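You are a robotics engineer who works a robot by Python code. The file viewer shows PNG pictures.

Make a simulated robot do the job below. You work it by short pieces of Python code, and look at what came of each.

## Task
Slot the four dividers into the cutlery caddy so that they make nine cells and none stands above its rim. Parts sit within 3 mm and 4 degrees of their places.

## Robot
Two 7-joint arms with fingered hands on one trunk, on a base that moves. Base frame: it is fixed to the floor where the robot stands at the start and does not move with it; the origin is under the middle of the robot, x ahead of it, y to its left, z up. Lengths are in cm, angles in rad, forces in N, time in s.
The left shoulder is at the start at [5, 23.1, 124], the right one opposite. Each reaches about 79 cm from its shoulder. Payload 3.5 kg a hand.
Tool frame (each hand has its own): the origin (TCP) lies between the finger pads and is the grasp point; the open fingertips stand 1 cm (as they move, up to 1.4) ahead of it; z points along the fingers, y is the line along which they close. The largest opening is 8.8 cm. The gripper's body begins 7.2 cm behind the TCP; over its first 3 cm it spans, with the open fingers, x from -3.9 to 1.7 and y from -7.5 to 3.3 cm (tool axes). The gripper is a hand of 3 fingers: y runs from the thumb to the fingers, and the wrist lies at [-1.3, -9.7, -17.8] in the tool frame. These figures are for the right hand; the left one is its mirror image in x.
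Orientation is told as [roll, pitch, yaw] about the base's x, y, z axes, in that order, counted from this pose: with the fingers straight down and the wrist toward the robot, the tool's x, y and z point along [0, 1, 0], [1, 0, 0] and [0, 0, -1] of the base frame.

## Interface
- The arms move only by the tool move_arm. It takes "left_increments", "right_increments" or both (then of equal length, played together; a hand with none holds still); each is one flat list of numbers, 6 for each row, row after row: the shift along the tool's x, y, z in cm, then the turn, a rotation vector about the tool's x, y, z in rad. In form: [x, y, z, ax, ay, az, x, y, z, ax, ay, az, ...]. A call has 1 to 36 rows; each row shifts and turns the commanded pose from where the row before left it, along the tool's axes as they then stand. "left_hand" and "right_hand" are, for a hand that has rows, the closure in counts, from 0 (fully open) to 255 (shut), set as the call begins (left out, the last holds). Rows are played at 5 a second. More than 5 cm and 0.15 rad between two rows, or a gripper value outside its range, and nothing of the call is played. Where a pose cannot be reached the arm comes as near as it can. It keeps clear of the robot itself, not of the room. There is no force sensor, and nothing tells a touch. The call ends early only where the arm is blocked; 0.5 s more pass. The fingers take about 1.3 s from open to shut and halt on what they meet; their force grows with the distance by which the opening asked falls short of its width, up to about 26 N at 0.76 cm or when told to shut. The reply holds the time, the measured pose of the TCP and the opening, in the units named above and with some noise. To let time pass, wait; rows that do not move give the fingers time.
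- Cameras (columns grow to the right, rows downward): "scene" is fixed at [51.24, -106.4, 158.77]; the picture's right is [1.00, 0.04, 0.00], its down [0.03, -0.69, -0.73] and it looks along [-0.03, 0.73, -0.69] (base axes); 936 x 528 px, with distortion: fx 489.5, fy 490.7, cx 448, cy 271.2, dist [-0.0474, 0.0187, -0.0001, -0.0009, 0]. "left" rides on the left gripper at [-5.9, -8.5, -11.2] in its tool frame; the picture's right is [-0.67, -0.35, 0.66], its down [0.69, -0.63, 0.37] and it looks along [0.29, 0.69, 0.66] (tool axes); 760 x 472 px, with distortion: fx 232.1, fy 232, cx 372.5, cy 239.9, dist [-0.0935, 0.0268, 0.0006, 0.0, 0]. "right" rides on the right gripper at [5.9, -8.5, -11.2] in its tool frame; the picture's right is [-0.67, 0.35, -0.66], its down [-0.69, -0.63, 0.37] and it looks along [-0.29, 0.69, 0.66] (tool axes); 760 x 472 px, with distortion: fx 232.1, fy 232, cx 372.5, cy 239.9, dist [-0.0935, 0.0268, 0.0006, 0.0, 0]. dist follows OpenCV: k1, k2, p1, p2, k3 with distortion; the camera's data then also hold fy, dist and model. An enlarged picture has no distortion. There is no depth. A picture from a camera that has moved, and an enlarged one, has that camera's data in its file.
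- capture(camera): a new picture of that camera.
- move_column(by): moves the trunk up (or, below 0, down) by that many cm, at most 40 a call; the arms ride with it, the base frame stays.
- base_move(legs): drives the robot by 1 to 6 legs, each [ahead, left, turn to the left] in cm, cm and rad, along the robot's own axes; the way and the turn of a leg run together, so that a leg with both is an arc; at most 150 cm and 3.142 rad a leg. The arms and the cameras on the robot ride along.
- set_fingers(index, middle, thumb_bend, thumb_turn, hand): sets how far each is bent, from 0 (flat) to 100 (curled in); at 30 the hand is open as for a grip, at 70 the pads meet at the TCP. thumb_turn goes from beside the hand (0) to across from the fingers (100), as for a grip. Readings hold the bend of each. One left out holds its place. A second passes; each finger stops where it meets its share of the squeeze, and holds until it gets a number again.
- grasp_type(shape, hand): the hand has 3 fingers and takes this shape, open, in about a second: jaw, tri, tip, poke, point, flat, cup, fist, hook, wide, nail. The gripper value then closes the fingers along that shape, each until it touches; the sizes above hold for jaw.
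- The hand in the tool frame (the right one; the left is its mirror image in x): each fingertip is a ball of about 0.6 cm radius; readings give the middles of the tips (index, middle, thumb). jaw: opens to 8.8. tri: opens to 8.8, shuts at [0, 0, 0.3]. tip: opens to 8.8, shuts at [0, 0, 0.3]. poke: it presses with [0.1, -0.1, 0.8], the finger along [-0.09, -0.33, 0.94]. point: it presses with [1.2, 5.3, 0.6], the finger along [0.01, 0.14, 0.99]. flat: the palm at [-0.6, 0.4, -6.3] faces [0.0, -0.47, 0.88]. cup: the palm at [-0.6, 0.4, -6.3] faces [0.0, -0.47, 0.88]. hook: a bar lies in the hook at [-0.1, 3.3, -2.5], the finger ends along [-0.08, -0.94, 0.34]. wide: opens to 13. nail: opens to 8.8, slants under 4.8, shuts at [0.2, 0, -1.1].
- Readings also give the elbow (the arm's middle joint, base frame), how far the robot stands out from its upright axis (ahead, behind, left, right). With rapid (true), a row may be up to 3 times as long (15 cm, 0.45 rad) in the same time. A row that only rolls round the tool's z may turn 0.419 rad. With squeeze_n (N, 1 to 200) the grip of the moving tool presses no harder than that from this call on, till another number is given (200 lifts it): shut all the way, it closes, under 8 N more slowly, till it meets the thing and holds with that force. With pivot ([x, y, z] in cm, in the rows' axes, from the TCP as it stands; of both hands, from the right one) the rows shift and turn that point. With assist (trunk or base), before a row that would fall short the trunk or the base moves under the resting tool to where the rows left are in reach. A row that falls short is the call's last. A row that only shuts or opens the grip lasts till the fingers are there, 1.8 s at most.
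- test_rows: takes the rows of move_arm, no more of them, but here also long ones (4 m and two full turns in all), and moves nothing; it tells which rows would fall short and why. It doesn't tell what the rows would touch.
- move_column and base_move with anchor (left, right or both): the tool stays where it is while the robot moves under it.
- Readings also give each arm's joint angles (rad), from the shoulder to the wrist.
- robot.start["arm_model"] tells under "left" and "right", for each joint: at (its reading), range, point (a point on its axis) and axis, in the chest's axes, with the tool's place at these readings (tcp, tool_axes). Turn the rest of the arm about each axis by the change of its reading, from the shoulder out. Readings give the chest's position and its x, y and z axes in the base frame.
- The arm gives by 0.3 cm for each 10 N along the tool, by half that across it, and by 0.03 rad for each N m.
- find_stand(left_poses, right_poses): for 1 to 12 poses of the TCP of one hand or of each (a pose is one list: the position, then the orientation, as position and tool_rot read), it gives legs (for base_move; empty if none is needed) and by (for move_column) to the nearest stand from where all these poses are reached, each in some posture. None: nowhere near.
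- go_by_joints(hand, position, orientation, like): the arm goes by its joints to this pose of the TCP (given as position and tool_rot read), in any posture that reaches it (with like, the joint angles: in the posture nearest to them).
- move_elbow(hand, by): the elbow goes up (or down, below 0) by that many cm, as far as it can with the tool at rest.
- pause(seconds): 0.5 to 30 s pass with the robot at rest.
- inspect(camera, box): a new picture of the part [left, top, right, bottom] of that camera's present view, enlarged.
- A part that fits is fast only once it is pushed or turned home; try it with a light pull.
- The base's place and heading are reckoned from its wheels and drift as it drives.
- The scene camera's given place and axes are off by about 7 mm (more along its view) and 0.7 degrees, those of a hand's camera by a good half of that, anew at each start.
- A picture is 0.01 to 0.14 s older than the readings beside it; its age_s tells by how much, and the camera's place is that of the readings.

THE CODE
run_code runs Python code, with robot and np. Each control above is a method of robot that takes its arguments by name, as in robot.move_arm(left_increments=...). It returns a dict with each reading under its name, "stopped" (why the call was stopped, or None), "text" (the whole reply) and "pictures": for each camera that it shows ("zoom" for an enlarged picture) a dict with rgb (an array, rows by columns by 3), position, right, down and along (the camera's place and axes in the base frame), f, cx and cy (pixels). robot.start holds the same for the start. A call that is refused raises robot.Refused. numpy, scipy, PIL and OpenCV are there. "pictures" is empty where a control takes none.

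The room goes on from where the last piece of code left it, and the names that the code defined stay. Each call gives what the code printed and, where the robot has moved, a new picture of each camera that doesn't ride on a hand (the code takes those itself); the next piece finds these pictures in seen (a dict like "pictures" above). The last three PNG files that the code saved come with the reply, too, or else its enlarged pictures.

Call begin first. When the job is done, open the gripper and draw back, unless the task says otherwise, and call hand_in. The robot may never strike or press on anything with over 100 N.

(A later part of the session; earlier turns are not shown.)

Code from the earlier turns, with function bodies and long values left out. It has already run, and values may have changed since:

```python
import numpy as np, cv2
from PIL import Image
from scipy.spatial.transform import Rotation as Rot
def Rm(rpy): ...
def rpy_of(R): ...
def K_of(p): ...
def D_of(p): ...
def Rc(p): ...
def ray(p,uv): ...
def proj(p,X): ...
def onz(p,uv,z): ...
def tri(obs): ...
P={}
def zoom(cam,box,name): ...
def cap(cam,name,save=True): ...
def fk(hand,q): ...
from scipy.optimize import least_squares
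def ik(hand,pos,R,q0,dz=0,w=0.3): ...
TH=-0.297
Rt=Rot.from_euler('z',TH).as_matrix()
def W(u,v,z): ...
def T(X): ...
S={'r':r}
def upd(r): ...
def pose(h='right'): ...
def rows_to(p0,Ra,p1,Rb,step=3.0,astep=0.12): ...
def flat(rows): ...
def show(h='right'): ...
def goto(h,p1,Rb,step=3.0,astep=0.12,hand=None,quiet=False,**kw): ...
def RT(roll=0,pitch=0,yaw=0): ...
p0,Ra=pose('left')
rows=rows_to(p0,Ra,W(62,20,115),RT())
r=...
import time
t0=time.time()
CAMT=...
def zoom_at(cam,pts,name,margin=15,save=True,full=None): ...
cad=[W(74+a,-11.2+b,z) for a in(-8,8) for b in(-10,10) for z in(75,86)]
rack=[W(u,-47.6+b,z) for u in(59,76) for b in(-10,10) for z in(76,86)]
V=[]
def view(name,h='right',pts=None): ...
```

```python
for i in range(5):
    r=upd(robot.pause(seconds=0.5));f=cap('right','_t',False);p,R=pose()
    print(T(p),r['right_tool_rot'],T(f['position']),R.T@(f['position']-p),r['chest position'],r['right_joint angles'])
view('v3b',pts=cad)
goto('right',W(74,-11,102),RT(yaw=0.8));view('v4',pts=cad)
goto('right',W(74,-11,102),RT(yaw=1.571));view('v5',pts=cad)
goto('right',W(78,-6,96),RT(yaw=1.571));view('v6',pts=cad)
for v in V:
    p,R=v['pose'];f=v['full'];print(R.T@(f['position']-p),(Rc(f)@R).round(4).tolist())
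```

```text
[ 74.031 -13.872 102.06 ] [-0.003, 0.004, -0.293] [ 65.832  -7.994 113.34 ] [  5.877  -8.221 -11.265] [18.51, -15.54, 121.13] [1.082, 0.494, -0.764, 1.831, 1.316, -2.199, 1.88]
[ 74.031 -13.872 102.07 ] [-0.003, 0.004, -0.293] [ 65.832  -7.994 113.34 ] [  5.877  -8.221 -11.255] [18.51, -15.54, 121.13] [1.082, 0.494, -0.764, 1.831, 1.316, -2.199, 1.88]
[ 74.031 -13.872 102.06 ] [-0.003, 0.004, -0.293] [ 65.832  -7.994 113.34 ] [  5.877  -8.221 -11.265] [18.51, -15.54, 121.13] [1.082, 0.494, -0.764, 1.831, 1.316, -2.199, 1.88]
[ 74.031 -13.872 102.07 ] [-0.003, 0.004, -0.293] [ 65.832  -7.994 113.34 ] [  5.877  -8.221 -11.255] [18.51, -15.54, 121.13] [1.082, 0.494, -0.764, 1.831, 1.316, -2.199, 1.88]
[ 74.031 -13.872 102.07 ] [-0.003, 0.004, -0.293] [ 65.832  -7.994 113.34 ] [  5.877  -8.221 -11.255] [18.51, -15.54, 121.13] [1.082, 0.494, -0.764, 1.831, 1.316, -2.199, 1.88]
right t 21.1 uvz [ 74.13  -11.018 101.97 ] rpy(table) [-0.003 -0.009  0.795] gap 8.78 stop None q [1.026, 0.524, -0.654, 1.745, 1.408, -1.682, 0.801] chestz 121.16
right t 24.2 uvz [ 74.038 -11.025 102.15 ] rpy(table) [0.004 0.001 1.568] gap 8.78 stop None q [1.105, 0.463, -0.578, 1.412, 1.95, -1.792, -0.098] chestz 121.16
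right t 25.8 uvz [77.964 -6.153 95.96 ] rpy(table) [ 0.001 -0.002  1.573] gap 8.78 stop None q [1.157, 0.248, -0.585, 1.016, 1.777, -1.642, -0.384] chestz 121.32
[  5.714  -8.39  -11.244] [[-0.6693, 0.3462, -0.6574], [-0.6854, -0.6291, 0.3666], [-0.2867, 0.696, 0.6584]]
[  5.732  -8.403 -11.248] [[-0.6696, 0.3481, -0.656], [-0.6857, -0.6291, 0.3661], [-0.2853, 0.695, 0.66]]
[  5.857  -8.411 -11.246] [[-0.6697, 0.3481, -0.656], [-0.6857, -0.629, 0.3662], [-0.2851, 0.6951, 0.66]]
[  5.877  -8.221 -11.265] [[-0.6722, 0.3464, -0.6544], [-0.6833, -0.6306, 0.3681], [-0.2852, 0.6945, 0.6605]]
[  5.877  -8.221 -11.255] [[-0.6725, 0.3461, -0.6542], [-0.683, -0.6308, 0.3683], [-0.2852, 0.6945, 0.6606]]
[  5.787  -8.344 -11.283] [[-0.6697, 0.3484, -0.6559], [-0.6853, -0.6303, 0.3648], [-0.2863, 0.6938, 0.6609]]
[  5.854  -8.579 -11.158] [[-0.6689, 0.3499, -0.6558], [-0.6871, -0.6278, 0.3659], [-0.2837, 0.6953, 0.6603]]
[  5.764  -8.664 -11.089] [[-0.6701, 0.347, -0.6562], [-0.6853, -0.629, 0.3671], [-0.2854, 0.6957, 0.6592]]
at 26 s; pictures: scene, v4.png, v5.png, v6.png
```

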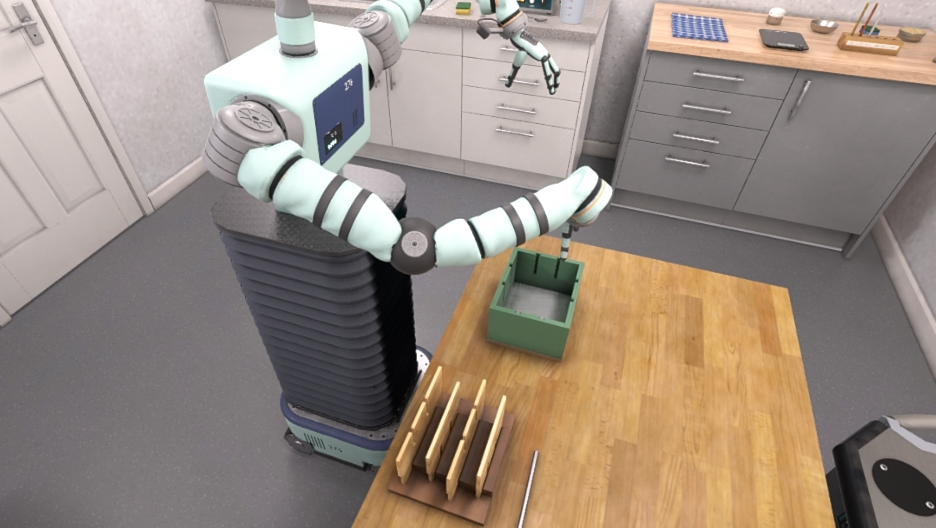

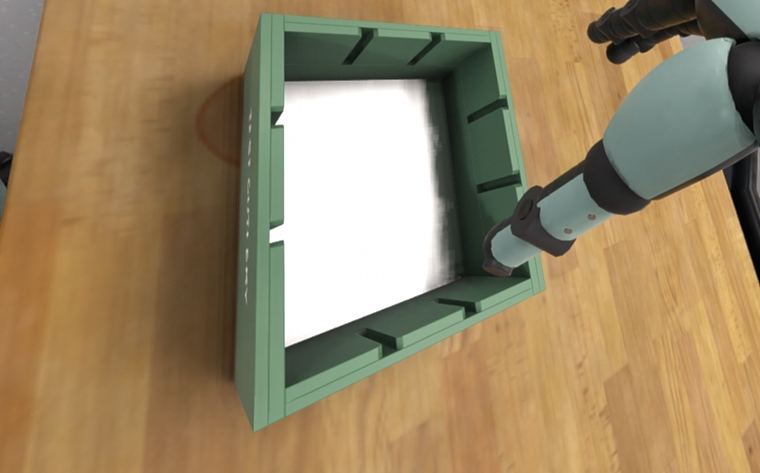

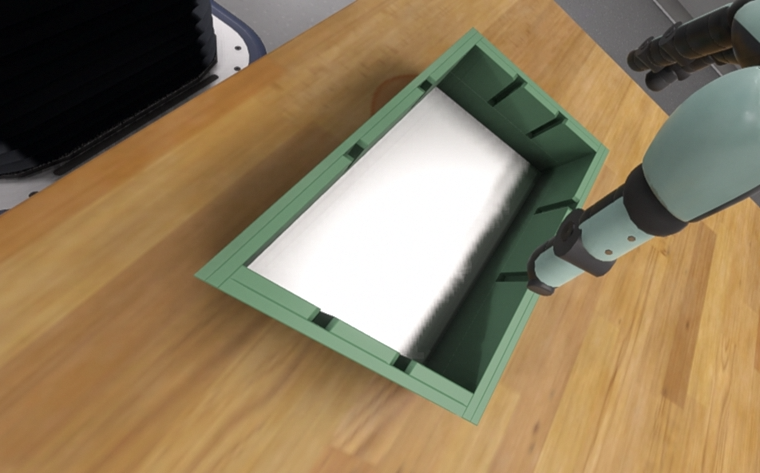

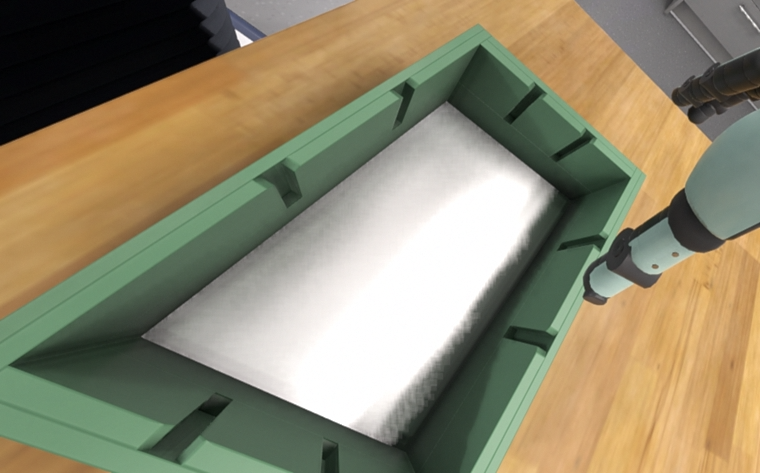

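```python
VD={v['name']:v for v in V}
obs={'v2':{'oFL':(382,17),'oFR':(624,240),'oNR':(428,400),'iNL':(27,93),'iFL':(382,34),'iFR':(606,238),'iNR':(430,371),'bNR':(420,431)},
'v3':{'oNL':(121,207),'oFL':(422,17),'oFR':(627,196),'oNR':(504,425),'iNL':(179,201),'iFL':(426,37),'iFR':(611,198),'iNR':(502,394)},
'v4':{'oNL':(262,13),'oFL':(499,31),'oFR':(545,291),'oNR':(254,431),'iNL':(284,31),'iFL':(491,43),'iFR':(531,277),'iNR':(285,388)},
'v5':{'oNL':(474,27),'oFL':(608,150),'oFR':(477,425),'oNR':(195,276),'iNL':(475,43),'iFL':(596,152),'iFR':(474,393),'iNR':(243,266)},
'v6':{'oNL':(479,24),'oFL':(645,175),'iNL':(480,44),'iFL':(631,178),'iNR':(9,365)}}
def orth(M):
    u,s,vt=np.linalg.svd(M);return u@vt
def corr(p,c,pose_=None,h='right'):
    q=dict(p)
    if pose_ is None: M=Rc(p);o=np.array(p['position'])
    else:
        M=orth(CAMT[h][1])@pose_[1].T;o=pose_[0]+pose_[1]@CAMT[h][0]
    q['position']=o+M.T@c[:3];M=Rot.from_rotvec(c[3:6]).as_matrix()@M
    q['right'],q['down'],q['along']=M;return q
def cadpt(k,x):
    u,v,z,yaw,a,b,t=x[:7]
    if k[0]=='i':a,b=a-t,b-t
    l=np.array([a*(1 if k[1]=='F' else -1),b*(1 if k[2]=='L' else -1),-11 if k[0]=='b' else 0])
    return Rt@(np.array([u,v,z])+Rot.from_euler('z',yaw).as_matrix()@l)
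for mode in (0,1):
    def f(x):
        res=[]
        for n,o in obs.items():
            p=corr(VD[n]['zoom'],x[7:],VD[n]['pose'] if mode else None)
            for k,uv in o.items(): res+=list(proj(p,cadpt(k,x))[0]-uv)
        return np.r_[res,x[7:10]/0.4,x[10:13]/0.007]
    s_=least_squares(f,np.r_[74,-11.2,86,0,8,10,1.1,np.zeros(6)]);print(mode,s_.x.round(4),np.sqrt(np.mean(s_.fun[:-6]**2)))
    print(s_.fun.round(1))
```

```text
0 [ 74.401 -10.284  86.309  -0.001   8.07   10.103   1.077   0.13   -0.159  -0.333   0.004  -0.002  -0.003] 0.8619129450968728
[ 0.6 -0.2  0.9  0.   0.7 -0.8  0.2  0.8 -0.9 -0.1 -1.  -0.9 -0.4  0.1 -0.2  1.2 -0.4 -1.1  2.2  0.5  0.  -0.7  1.1 -1.2 -0.3 -0.2 -0.7 -0.2  1.2
 -0.3  0.3 -1.1 -1.6  0.5 -0.4  1.  -1.1 -1.5 -0.7  1.1 -0.7  0.6 -1.4 -0.1 -2.   1.5 -1.1  1.  -0.2  0.5  1.1  0.2 -0.  -0.8  0.9 -0.8  1.1  1.4
  0.6 -0.  -0.2  0.   0.6 -1.5  0.4 -0.1  1.4  0.5  1.  -0.1  0.3 -0.5 -0.1  0.9  0.3 -0.4 -0.8  0.5 -0.2 -0.5]
1 [ 74.136 -10.123  86.484   0.01    8.017  10.037   1.067   0.134  -0.229  -0.322  -0.005   0.004   0.002] 0.9345144470123972
[ 0.5 -0.1  1.  -0.1  0.8 -0.9  0.1  1.  -0.9 -0.1 -0.9 -1.  -0.3  0.1 -0.   1.4 -0.9 -2.1  2.7  0.1  0.1 -0.5  0.6 -0.9 -0.8 -1.  -0.3 -0.7  1.3
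 -0.2 -0.2 -0.8 -1.   0.7  0.1  1.2 -0.2 -1.  -0.2  2.1 -0.2  0.8 -0.8  0.1 -1.1  2.  -0.6  2.  -1.   0.3  0.5 -0.4  0.  -2.1  1.1 -1.   0.2  1.2
  0.  -0.6 -0.2 -1.1  0.6 -1.7 -0.2  0.6  0.7  0.9  0.3  0.6 -0.4 -0.1  0.2  1.2  0.3 -0.6 -0.8 -0.8  0.6  0.3]
at 26 s; pictures: none, as the robot has not moved
```

```python
mode=0
s_=least_squares(f,np.r_[74,-11.2,86,0,8,10,1.1,np.zeros(6)]);CX=s_.x[:7].copy();CC={'right':s_.x[7:].copy(),'left':np.zeros(6)}
def rectify(p,O,ex,ey,xr,yr,sc=40):
    xs=np.arange(xr[0],xr[1],1/sc);ys=np.arange(yr[1],yr[0],-1/sc)
    X,Y=np.meshgrid(xs,ys);pts=O+X[...,None]*ex+Y[...,None]*ey
    Xc=(pts.reshape(-1,3)-p['position'])@Rc(p).T
    x=Xc[:,0]/Xc[:,2];y=Xc[:,1]/Xc[:,2];k=D_of(p);r2=x*x+y*y;g=1+k[0]*r2+k[1]*r2*r2
    xd=x*g+2*k[2]*x*y+k[3]*(r2+2*x*x);yd=y*g+k[2]*(r2+2*y*y)+2*k[3]*x*y
    mx=(xd*p['f']+p['cx']).reshape(X.shape).astype(np.float32);my=(yd*p.get('fy',p['f'])+p['cy']).reshape(X.shape).astype(np.float32)
    return cv2.remap(p['rgb'],mx,my,cv2.INTER_CUBIC)
def grid(im,xr,yr,sc,step=1):
    im=im.copy()
    for x in np.arange(np.ceil(xr[0]),xr[1],step):
        X=int(round((x-xr[0])*sc));cv2.line(im,(X,0),(X,8),(255,0,0),1);cv2.putText(im,'%g'%x,(X+2,18),0,0.35,(255,0,0),1)
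        for y in np.arange(np.ceil(yr[0]),yr[1],step): cv2.circle(im,(X,int(round((yr[1]-y)*sc))),1,(255,0,0),-1)
    for y in np.arange(np.ceil(yr[0]),yr[1],step):
        Y=int(round((yr[1]-y)*sc));cv2.line(im,(0,Y),(8,Y),(255,0,0),1);cv2.putText(im,'%g'%y,(10,Y+4),0,0.35,(255,0,0),1)
    return im
Rcad=Rt@Rot.from_euler('z',CX[3]).as_matrix();Ocad=Rt@CX[:3]
for n in ['v3','v4','v5']:
    im=rectify(corr(VD[n]['zoom'],CC['right']),Ocad,-Rcad[:,1],Rcad[:,0],(-11,11),(-9,9),45)
    Image.fromarray(grid(im,(-11,11),(-9,9),45)).save('o'+n+'.png')
```

```text
at 26 s; pictures: ov3.png, ov4.png, ov5.png
```

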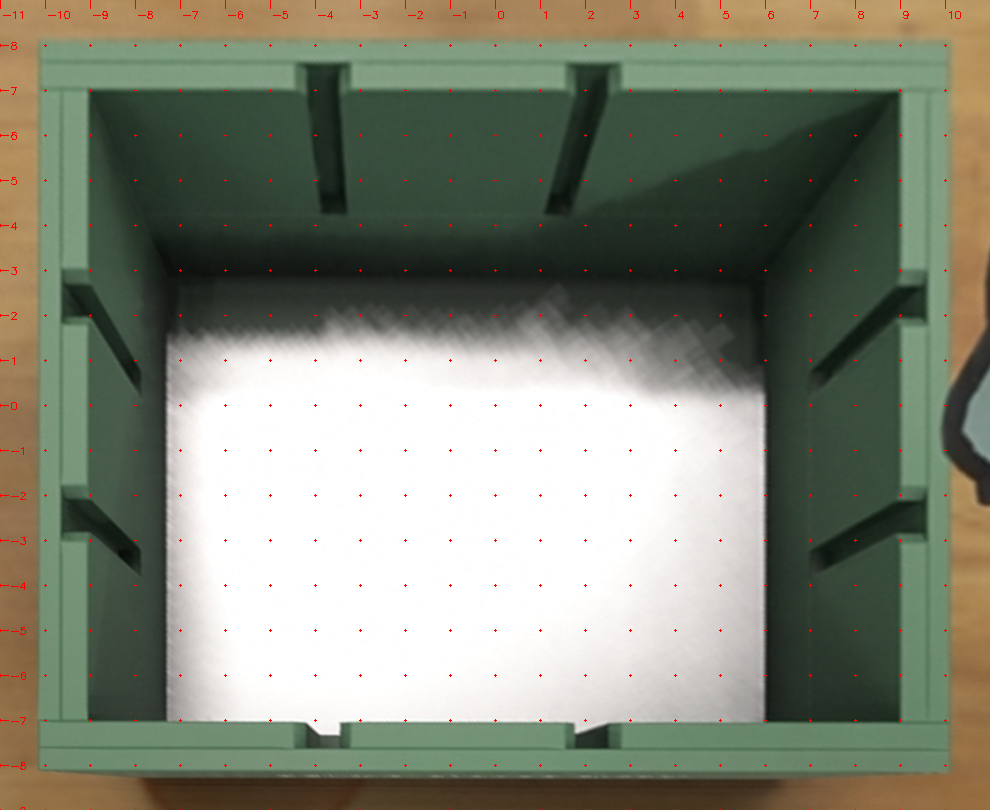

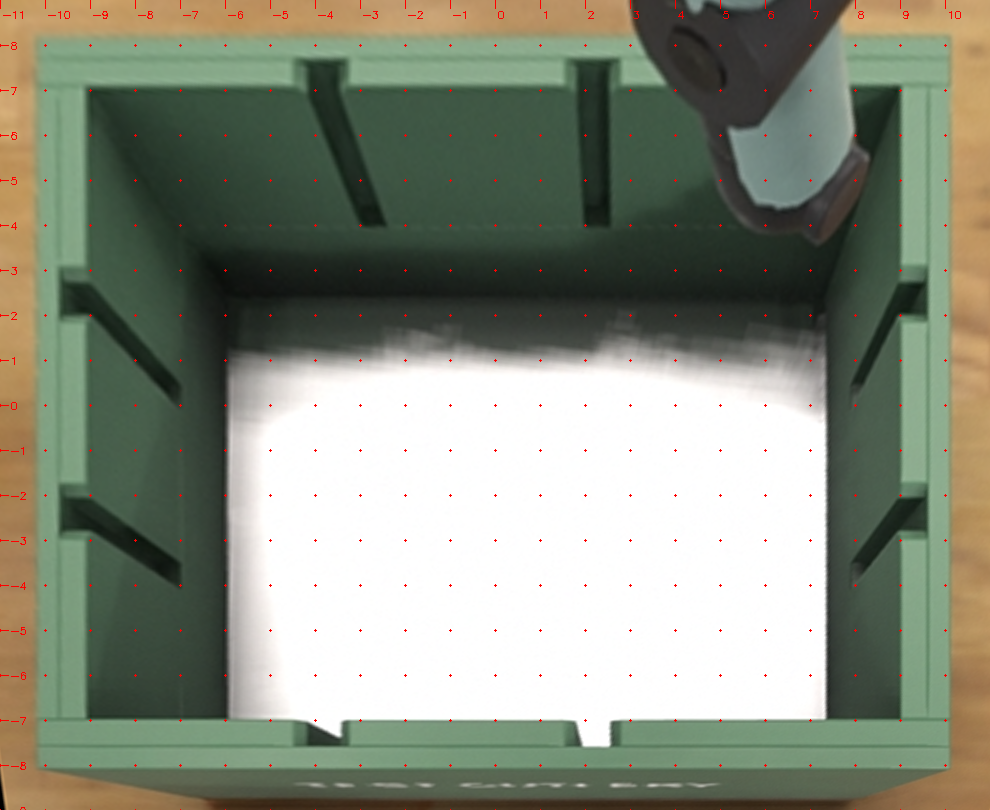

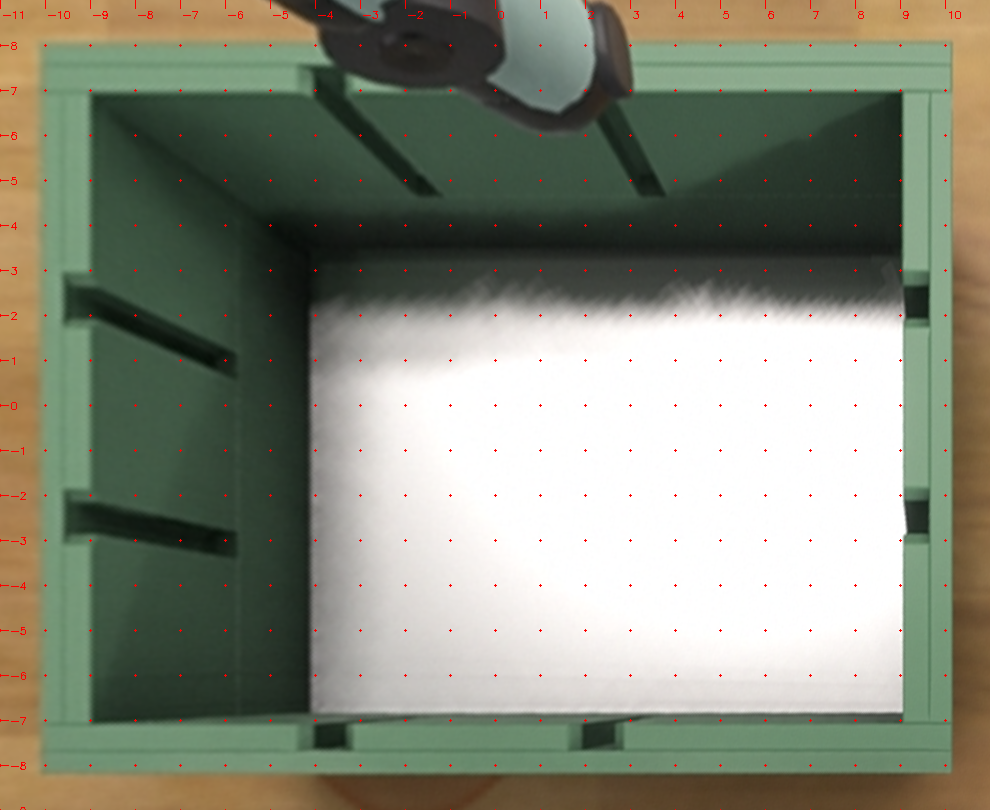

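```python
print(tri([(corr(VD['v1']['zoom'],CC['right']),(344,154)),(P['s0r'],(476,73))]))
for n in ['v0','v1']:
    im=rectify(corr(VD[n]['zoom'],CC['right']),W(68,-46.6,86.35),-Rt[:,1],Rt[:,0],(-11,11),(-9,9),45)
    Image.fromarray(grid(im,(-11,11),(-9,9),45)).save('o'+n+'.png')
im=rectify(P['s0r'],W(68,-47.6,86),-Rt[:,1],Rt[:,0],(-11,11),(-9,9),45)
Image.fromarray(grid(im,(-11,11),(-9,9),45)).save('os.png')
```

```text
(array([ 51.412, -56.776,  85.402]), [0.71, 0.71])
at 26 s; pictures: ov0.png, ov1.png, os.png
```

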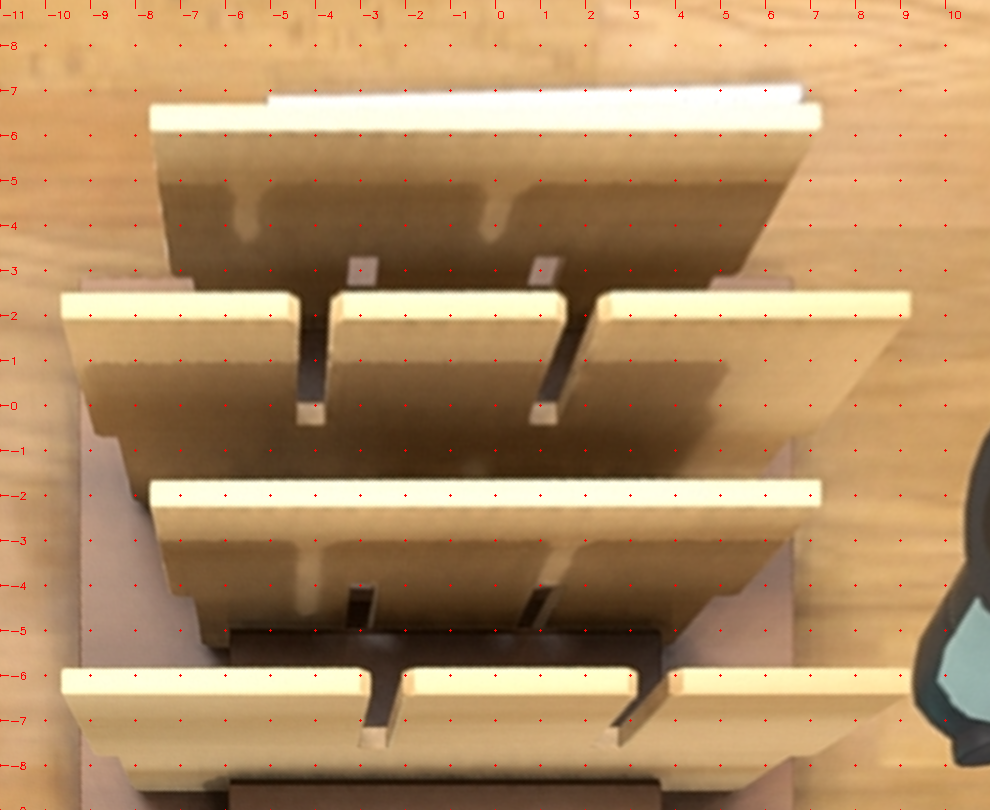

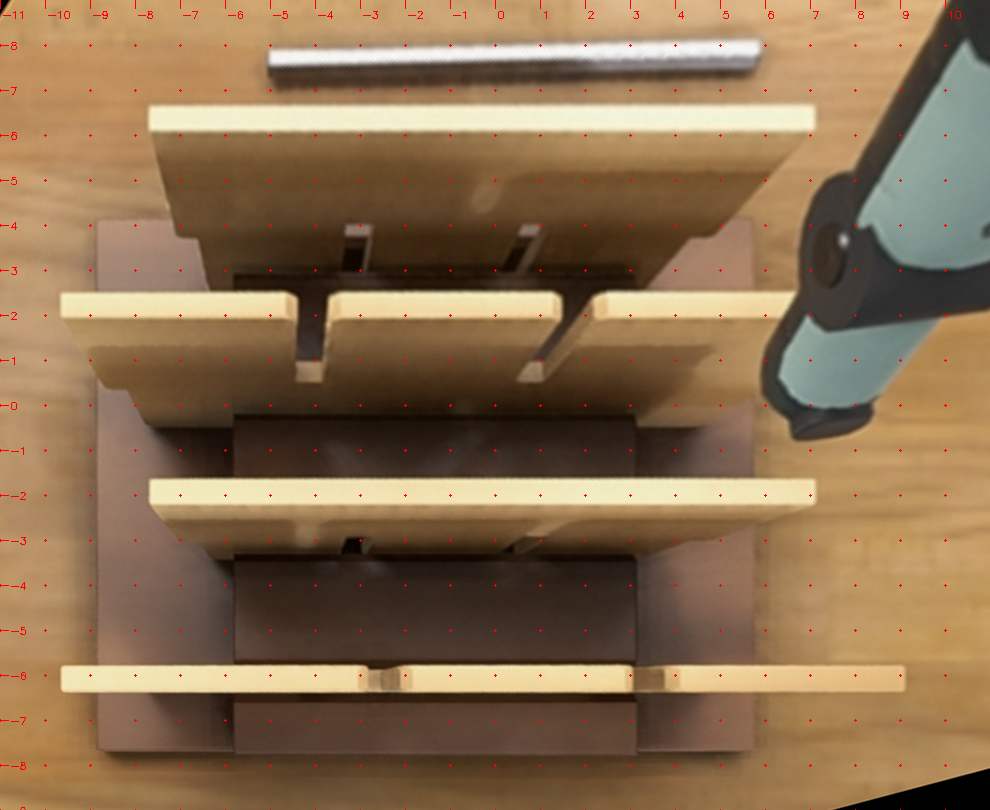

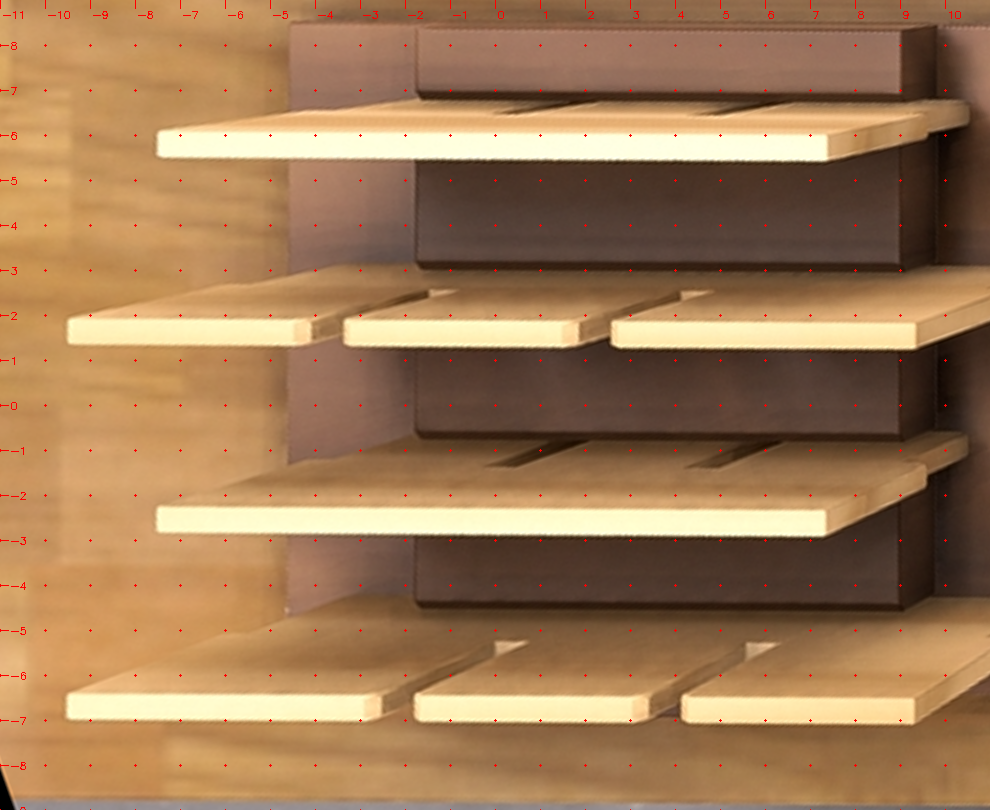

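```python
goto('right',W(74,-11,102),RT(yaw=1.571),quiet=True)
goto('right',W(72,-30,102),RT(yaw=0.4),quiet=True)
goto('right',W(70.1,-46,96),RT(),hand=180)
p0,Ra=pose()
rows=rows_to(p0,Ra,W(62,-46.4,98),RT(yaw=1.57),100,2)+rows_to(W(62,-46.4,98),RT(yaw=1.57),W(62,-46.4,98),RT(yaw=3.14),100,2)+rows_to(W(62,-46.4,98),RT(yaw=3.14),W(62,-46.4,85),RT(yaw=3.14),100,2)
print(robot.test_rows(right_increments=flat(rows))['text'])
goto('right',W(70.1,-46,89),RT())
r=upd(robot.pause(seconds=0.5));show();print(r['right_fingertips'])
p,R=pose()
zoom_at('scene',[p+[-8,0,10],p+[8,0,-8]],'a')
f=cap('right','c',False);z=zoom_at('right',[p+R@np.array(k) for k in [(10,0,3),(-10,0,3),(0,3,-2),(0,-3,0)]],'b',full=f)
```

```text
right t 32.1 uvz [ 70.373 -45.727  96.03 ] rpy(table) [-0.006 -0.004  0.01 ] gap 2.46 stop None q [0.295, 1.141, -0.183, 1.993, 1.265, -1.452, 1.009] chestz 121.41
right hand would fall short: row 2 (row 2: joint 5 at its end (1 is at the shoulder); short by 0.2 cm and 0.698 rad; another posture of the arm reaches the last pose; with assist the robot looks for a place from which the rows are in reach)
right fingertips at the last pose, as now bent (base frame): [[43.4, -62.6, 84.7], [43.8, -61.2, 84.7], [47.1, -63.2, 84.7]]
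right t 33.1 uvz [ 69.988 -46.075  89.14 ] rpy(table) [ 0.004  0.002 -0.007] gap 2.46 stop None q [0.208, 1.026, -0.222, 1.909, 1.084, -1.312, 0.922] chestz 121.14
right t 33.6 uvz [ 70.01  -46.079  89.17 ] rpy(table) [ 0.002  0.001 -0.007] gap 2.46 stop None q [0.209, 1.026, -0.222, 1.909, 1.084, -1.314, 0.922] chestz 121.14
[[0.53, 1.89, 0.29], [-0.87, 1.84, 0.31], [-0.05, -1.86, 0.32]]
at 34 s; pictures: scene, a.png, b.png
```

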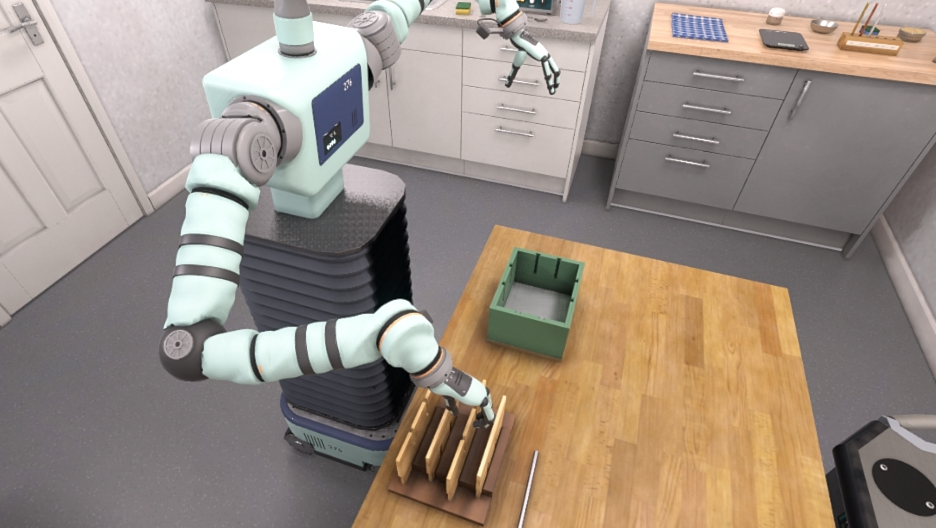

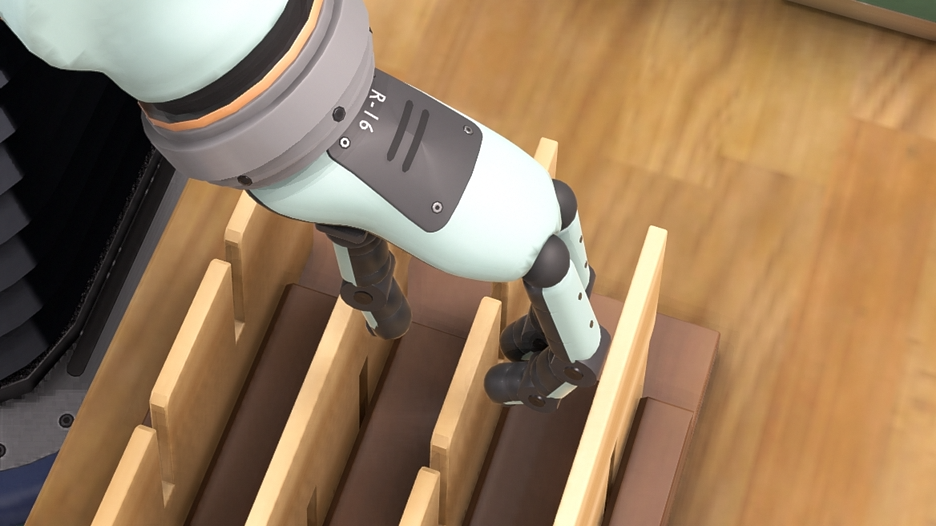

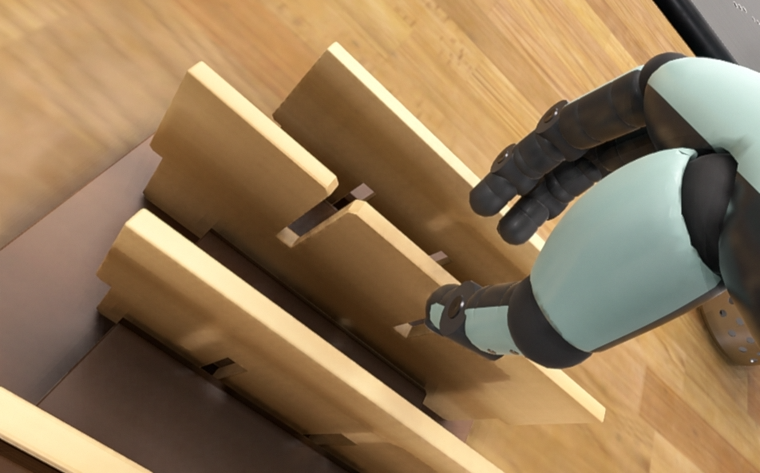

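```python
# calibrate scene cam into the hand-camera frame
Z0=86.35
so=[('s0c',cadpt('oNL',CX),(383,36)),('s0c',cadpt('oFL',CX),(669,99)),('s0c',cadpt('oFR',CX),(607,365)),('s0c',cadpt('oNR',CX),(283,281)),('s0c',cadpt('bNR',CX),(273,420))]
for u,L,a,b in [(61.88,9.42,(421,26),(292,317)),(66.05,7.42,(476,73),(383,307)),(70.22,9.42,(556,66),(447,373)),(74.4,7.42,(618,116),(540,364))]:
    so+=[('s0r',W(u,-46.36+L,Z0),a),('s0r',W(u,-46.36-L,Z0),b)]
def fs(c): return np.concatenate([proj(corr(P[n],c),X)[0]-uv for n,X,uv in so])
s_=least_squares(fs,np.zeros(6));CC['scene']=s_.x;print(s_.x,s_.fun.round(1))
ps=corr(P['a'],CC['scene']);pr=corr(P['b'],CC['right'])
tips=[p+R@np.array(t) for t in S['r']['right_fingertips']]
print(proj(ps,tips),proj(pr,tips))
for n,a,b in [('index',(518,343),(487,199)),('middle',(502,382),(515,228)),('thumb',(393,320),(441,304))]:
    X,e=tri([(ps,a),(pr,b)]);print(n,R.T@(X-p),e,T(X))
im=rectify(ps,p+R@np.array([-0.9-0.3,0,0]),R[:,1],-R[:,2],(-8,8),(-5,10),45)
Image.fromarray(grid(im,(-8,8),(-5,10),45)).save('c.png')
```

```text
[ 1.564 -1.104  0.233  0.002  0.006 -0.003] [-0.6 -1.8  0.5 -1.2  0.4  1.7 -0.3  2.2 -1.   1.1  0.5 -0.2 -0.6  0.1  1.3 -0.  -0.3  0.8  0.7 -0.3 -0.3 -0.7 -0.1 -0.7  0.  -1.4]
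[[522.219 340.567]
 [506.064 381.396]
 [395.346 318.644]] [[482.028 193.023]
 [510.163 222.308]
 [445.313 300.986]]
index [0.336 1.793 0.193] [0.03, 0.03] [ 71.806 -45.755  88.976]
middle [-1.029  1.727  0.178] [0.04, 0.04] [ 71.73  -47.12   88.988]
thumb [-0.041 -1.937  0.457] [0.0, 0.0] [ 68.073 -46.105  88.715]
at 34 s; pictures: c.png
```

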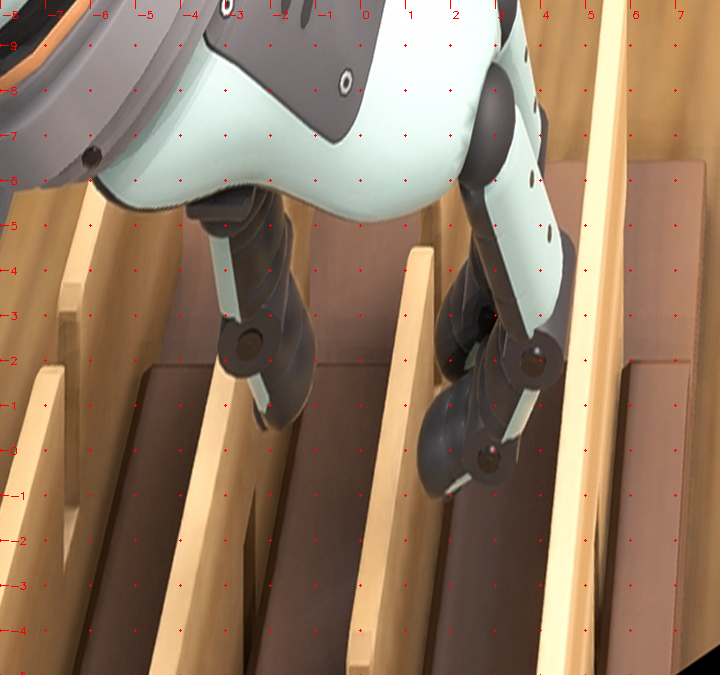

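```python
im=rectify(pr,W(70.22-0.3,-46.38,Z0),-Rt[:,1],Rt[:,2],(-11,11),(-11,1),45)
Image.fromarray(grid(im,(-11,11),(-11,1),45)).save('o1.png')
im=rectify(pr,W(70.22,-46.38,Z0),-Rt[:,1],Rt[:,0],(-11,11),(-6,6),45)
Image.fromarray(grid(im,(-11,11),(-6,6),45)).save('o2.png')
im=rectify(corr(VD['v0']['zoom'],CC['right']),W(61.88-0.3,-46.38,Z0),-Rt[:,1],Rt[:,2],(-11,11),(-11,1),45)
Image.fromarray(grid(im,(-11,11),(-11,1),45)).save('o3.png')
```

```text
at 34 s; pictures: o1.png, o2.png, o3.png
```

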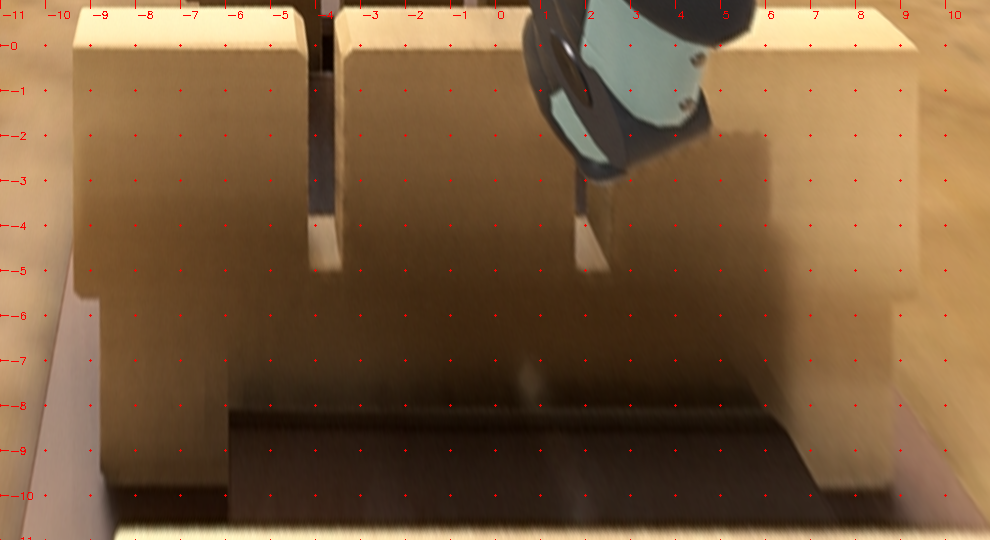

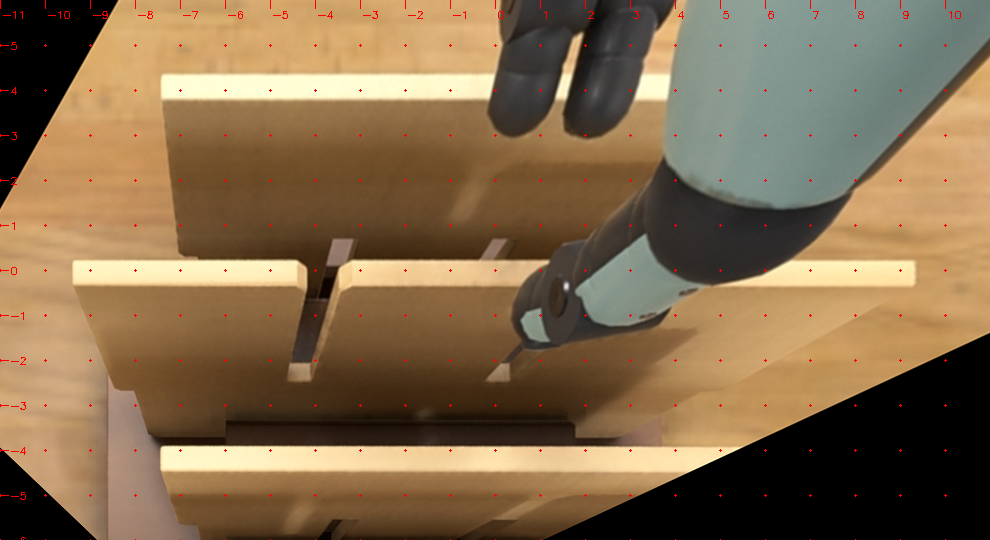

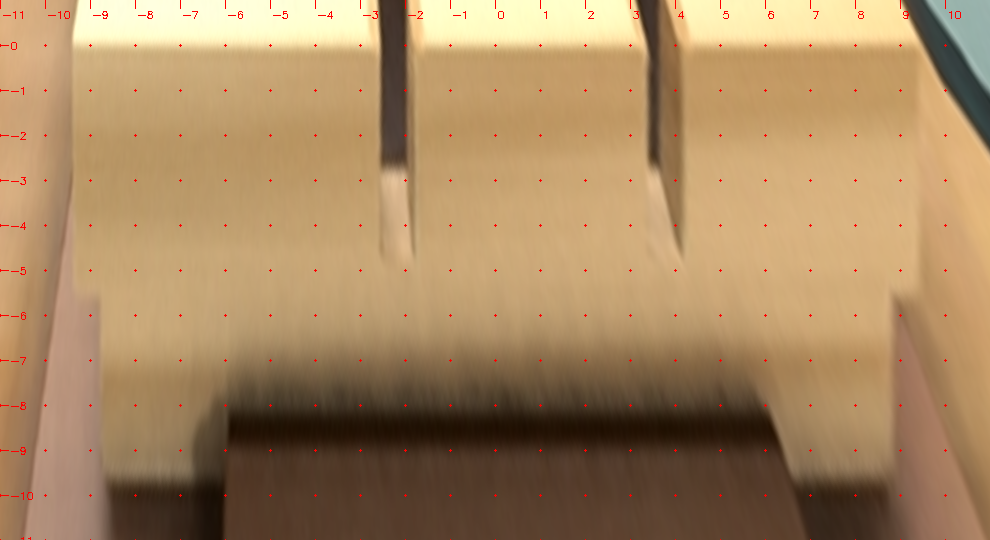

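```python
def fine(h,p1,Rb,n=3,tol=0.05,hand=None,step=1.0,quiet=False,**kw):
    for i in range(n):
        p0,Ra=pose(h)
        if i>0 or hand is None:
            if np.linalg.norm(p0-p1)<tol and np.linalg.norm(Rot.from_matrix(Ra.T@Rb).as_rotvec())<0.003: break
        rows=rows_to(p0,Ra,p1,Rb,step,0.08)+[[0]*6]*2
        a={h+'_increments':flat(rows)}
        if hand is not None and i==0:a[h+'_hand']=hand
        r=upd(robot.move_arm(**a,**kw))
        if r['stopped']: print(r['text']);break
    if not quiet: show(h)
fine('right',W(70.25,-45.95,87.6),RT(),hand=205)
fine('right',W(70.25,-45.95,85.4),RT(),step=0.6,n=2)
print(S['r']['right_fingertips'])
p,R=pose()
zoom_at('scene',[p+[-8,0,10],p+[8,0,-8]],'a')
z=zoom_at('right',[p+R@np.array(k) for k in [(10,0,-1),(-10,0,-1),(0,3,-2),(9,0,8)]],'b')
```

```text
right t 36.0 uvz [ 70.185 -45.795  87.6  ] rpy(table) [ 0.005 -0.001 -0.001] gap 1.79 stop None q [0.211, 0.997, -0.241, 1.876, 1.047, -1.272, 0.89] chestz 121.14
right t 38.0 uvz [ 70.285 -45.953  85.38 ] rpy(table) [-0.003 -0.003 -0.   ] gap 1.79 stop None q [0.197, 0.96, -0.264, 1.836, 0.983, -1.222, 0.859] chestz 121.14
[[0.56, 1.31, 0.35], [-0.9, 1.49, 0.28], [-0.04, -1.55, 0.22]]
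at 38 s; pictures: scene, a.png, b.png
```

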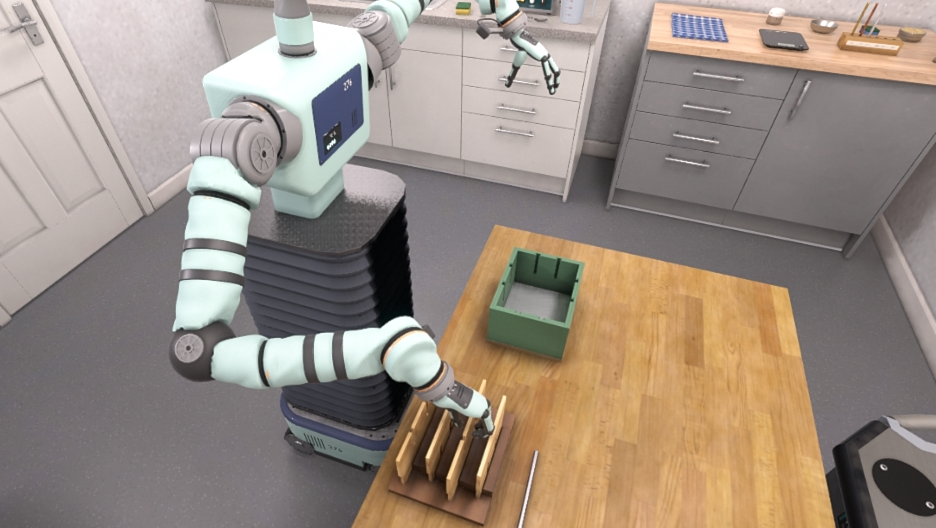

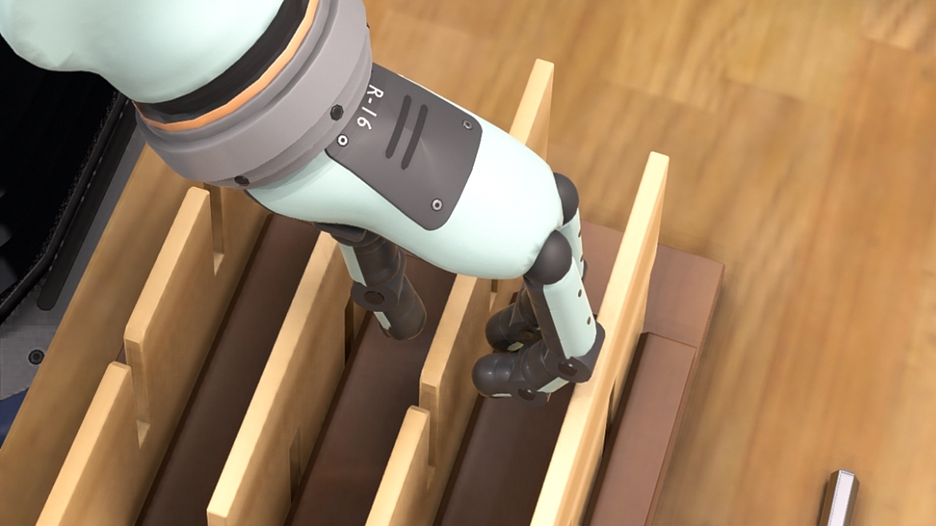

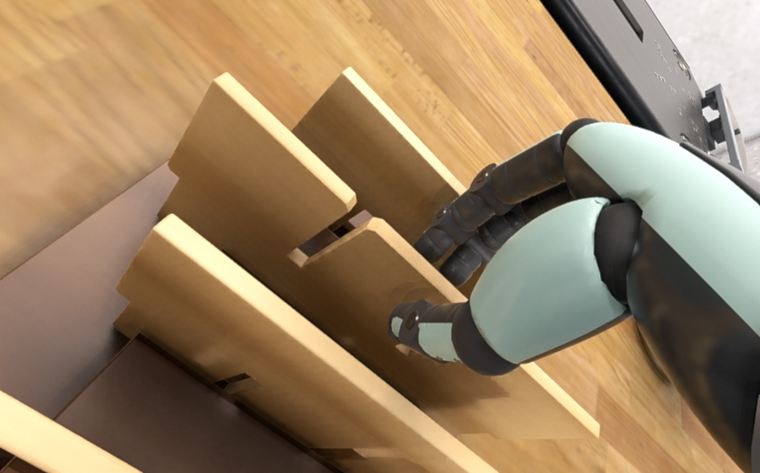

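```python
r=upd(robot.move_arm(right_increments=[0]*6*5,right_hand=255));show();print(r['right_fingertips'],r['right_bend'])
p,R=pose()
zoom_at('scene',[p+[-8,0,10],p+[8,0,-8]],'a')
r=upd(robot.move_arm(right_increments=[0,0,-0.5,0,0,0]*3+[0]*12));show();print(r['right_fingertips'])
p,R=pose()
zoom_at('scene',[p+[-8,0,10],p+[8,-5,-10]],'c')
z=zoom_at('right',[p+R@np.array(k) for k in [(10,0,-1),(-10,0,-1),(0,3,-2),(9,0,9),(-9,0,9)]],'b')
```

```text
right t 40.2 uvz [ 70.248 -46.037  85.39 ] rpy(table) [-0.003 -0.005 -0.   ] gap 0.24 stop None q [0.197, 0.962, -0.264, 1.836, 0.983, -1.22, 0.859] chestz 121.14
[[0.6, 0.7, 0.27], [-0.88, 0.59, 0.29], [-0.06, -0.67, 0.19]] [70.0, 70.0, 69.0, 100.0]
right t 41.6 uvz [ 70.201 -46.052  86.93 ] rpy(table) [-0.     0.004  0.006] gap 0.19 stop None q [0.208, 0.995, -0.25, 1.862, 1.038, -1.26, 0.873] chestz 121.14
[[0.6, 0.7, 0.27], [-0.56, 0.56, 0.27], [0.12, -0.75, 0.18]]
at 42 s; pictures: scene, a.png, c.png, b.png
```

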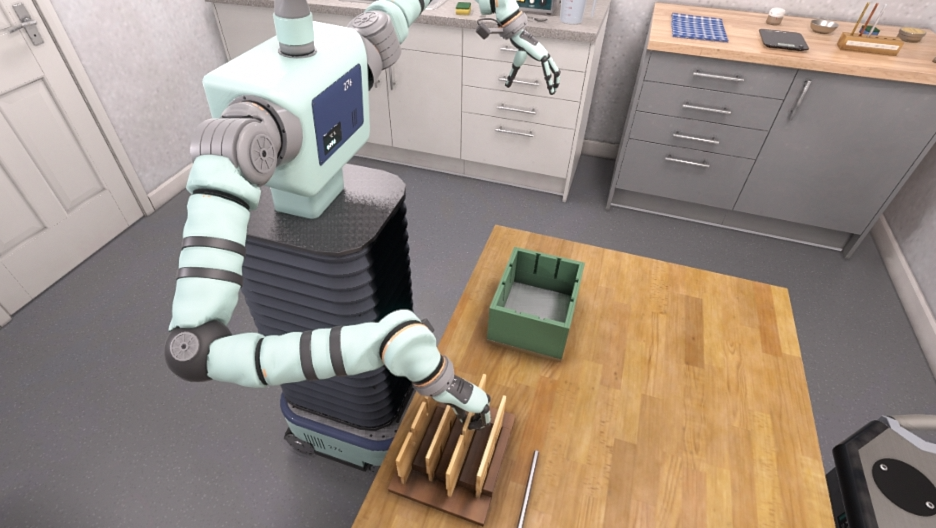

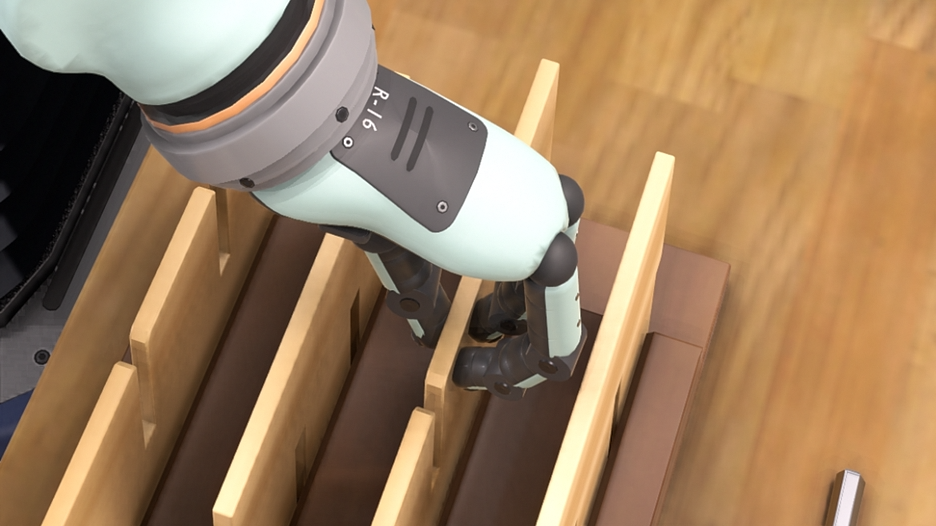

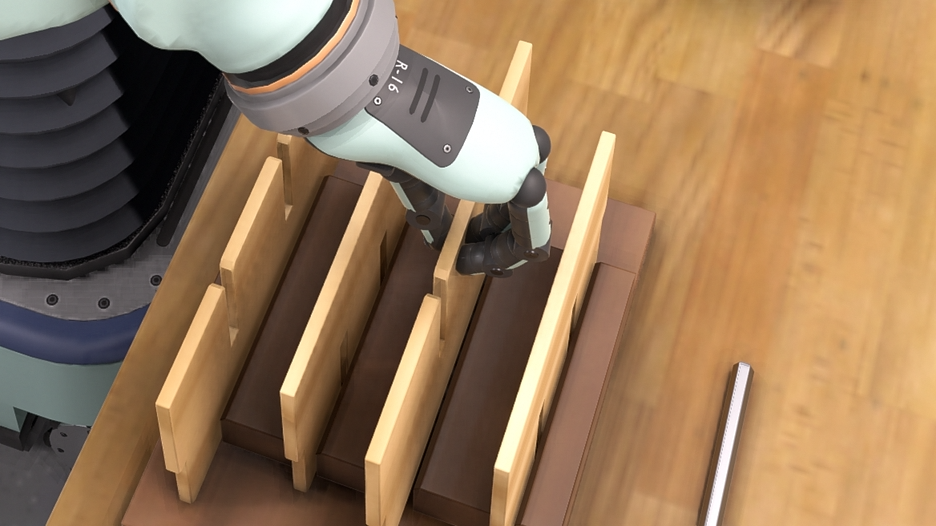

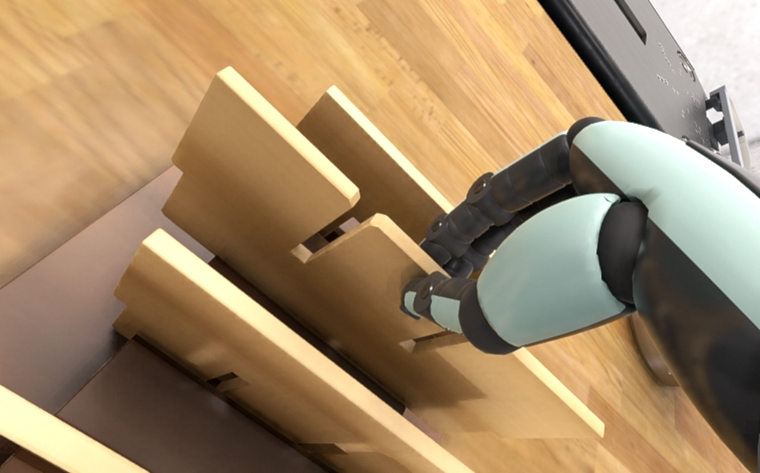

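```python
r=upd(robot.move_arm(right_increments=[0,0,-0.6,0,0,0]*4+[0,0,-1.0,0,0,0]*9+[0]*12));show();print(r['right_fingertips'])
p,R=pose()
zoom_at('scene',[p+R@np.array(k) for k in [(10,0,-1),(-10,0,-1),(0,3,-2),(9,0,9),(-9,0,9)]],'c')
z=zoom_at('right',[p+R@np.array(k) for k in [(10,0,-1),(-10,0,-1),(0,3,-2),(9,0,9),(-9,0,9)]],'b')
```

```text
right t 44.8 uvz [ 70.238 -46.208  98.27 ] rpy(table) [-0.     0.004  0.006] gap 0.13 stop None q [0.318, 1.185, -0.148, 2.004, 1.354, -1.501, 1.028] chestz 121.16
[[0.54, 0.57, 0.22], [-0.78, 0.5, 0.31], [0.12, -0.75, 0.18]]
at 45 s; pictures: scene, c.png, b.png
```

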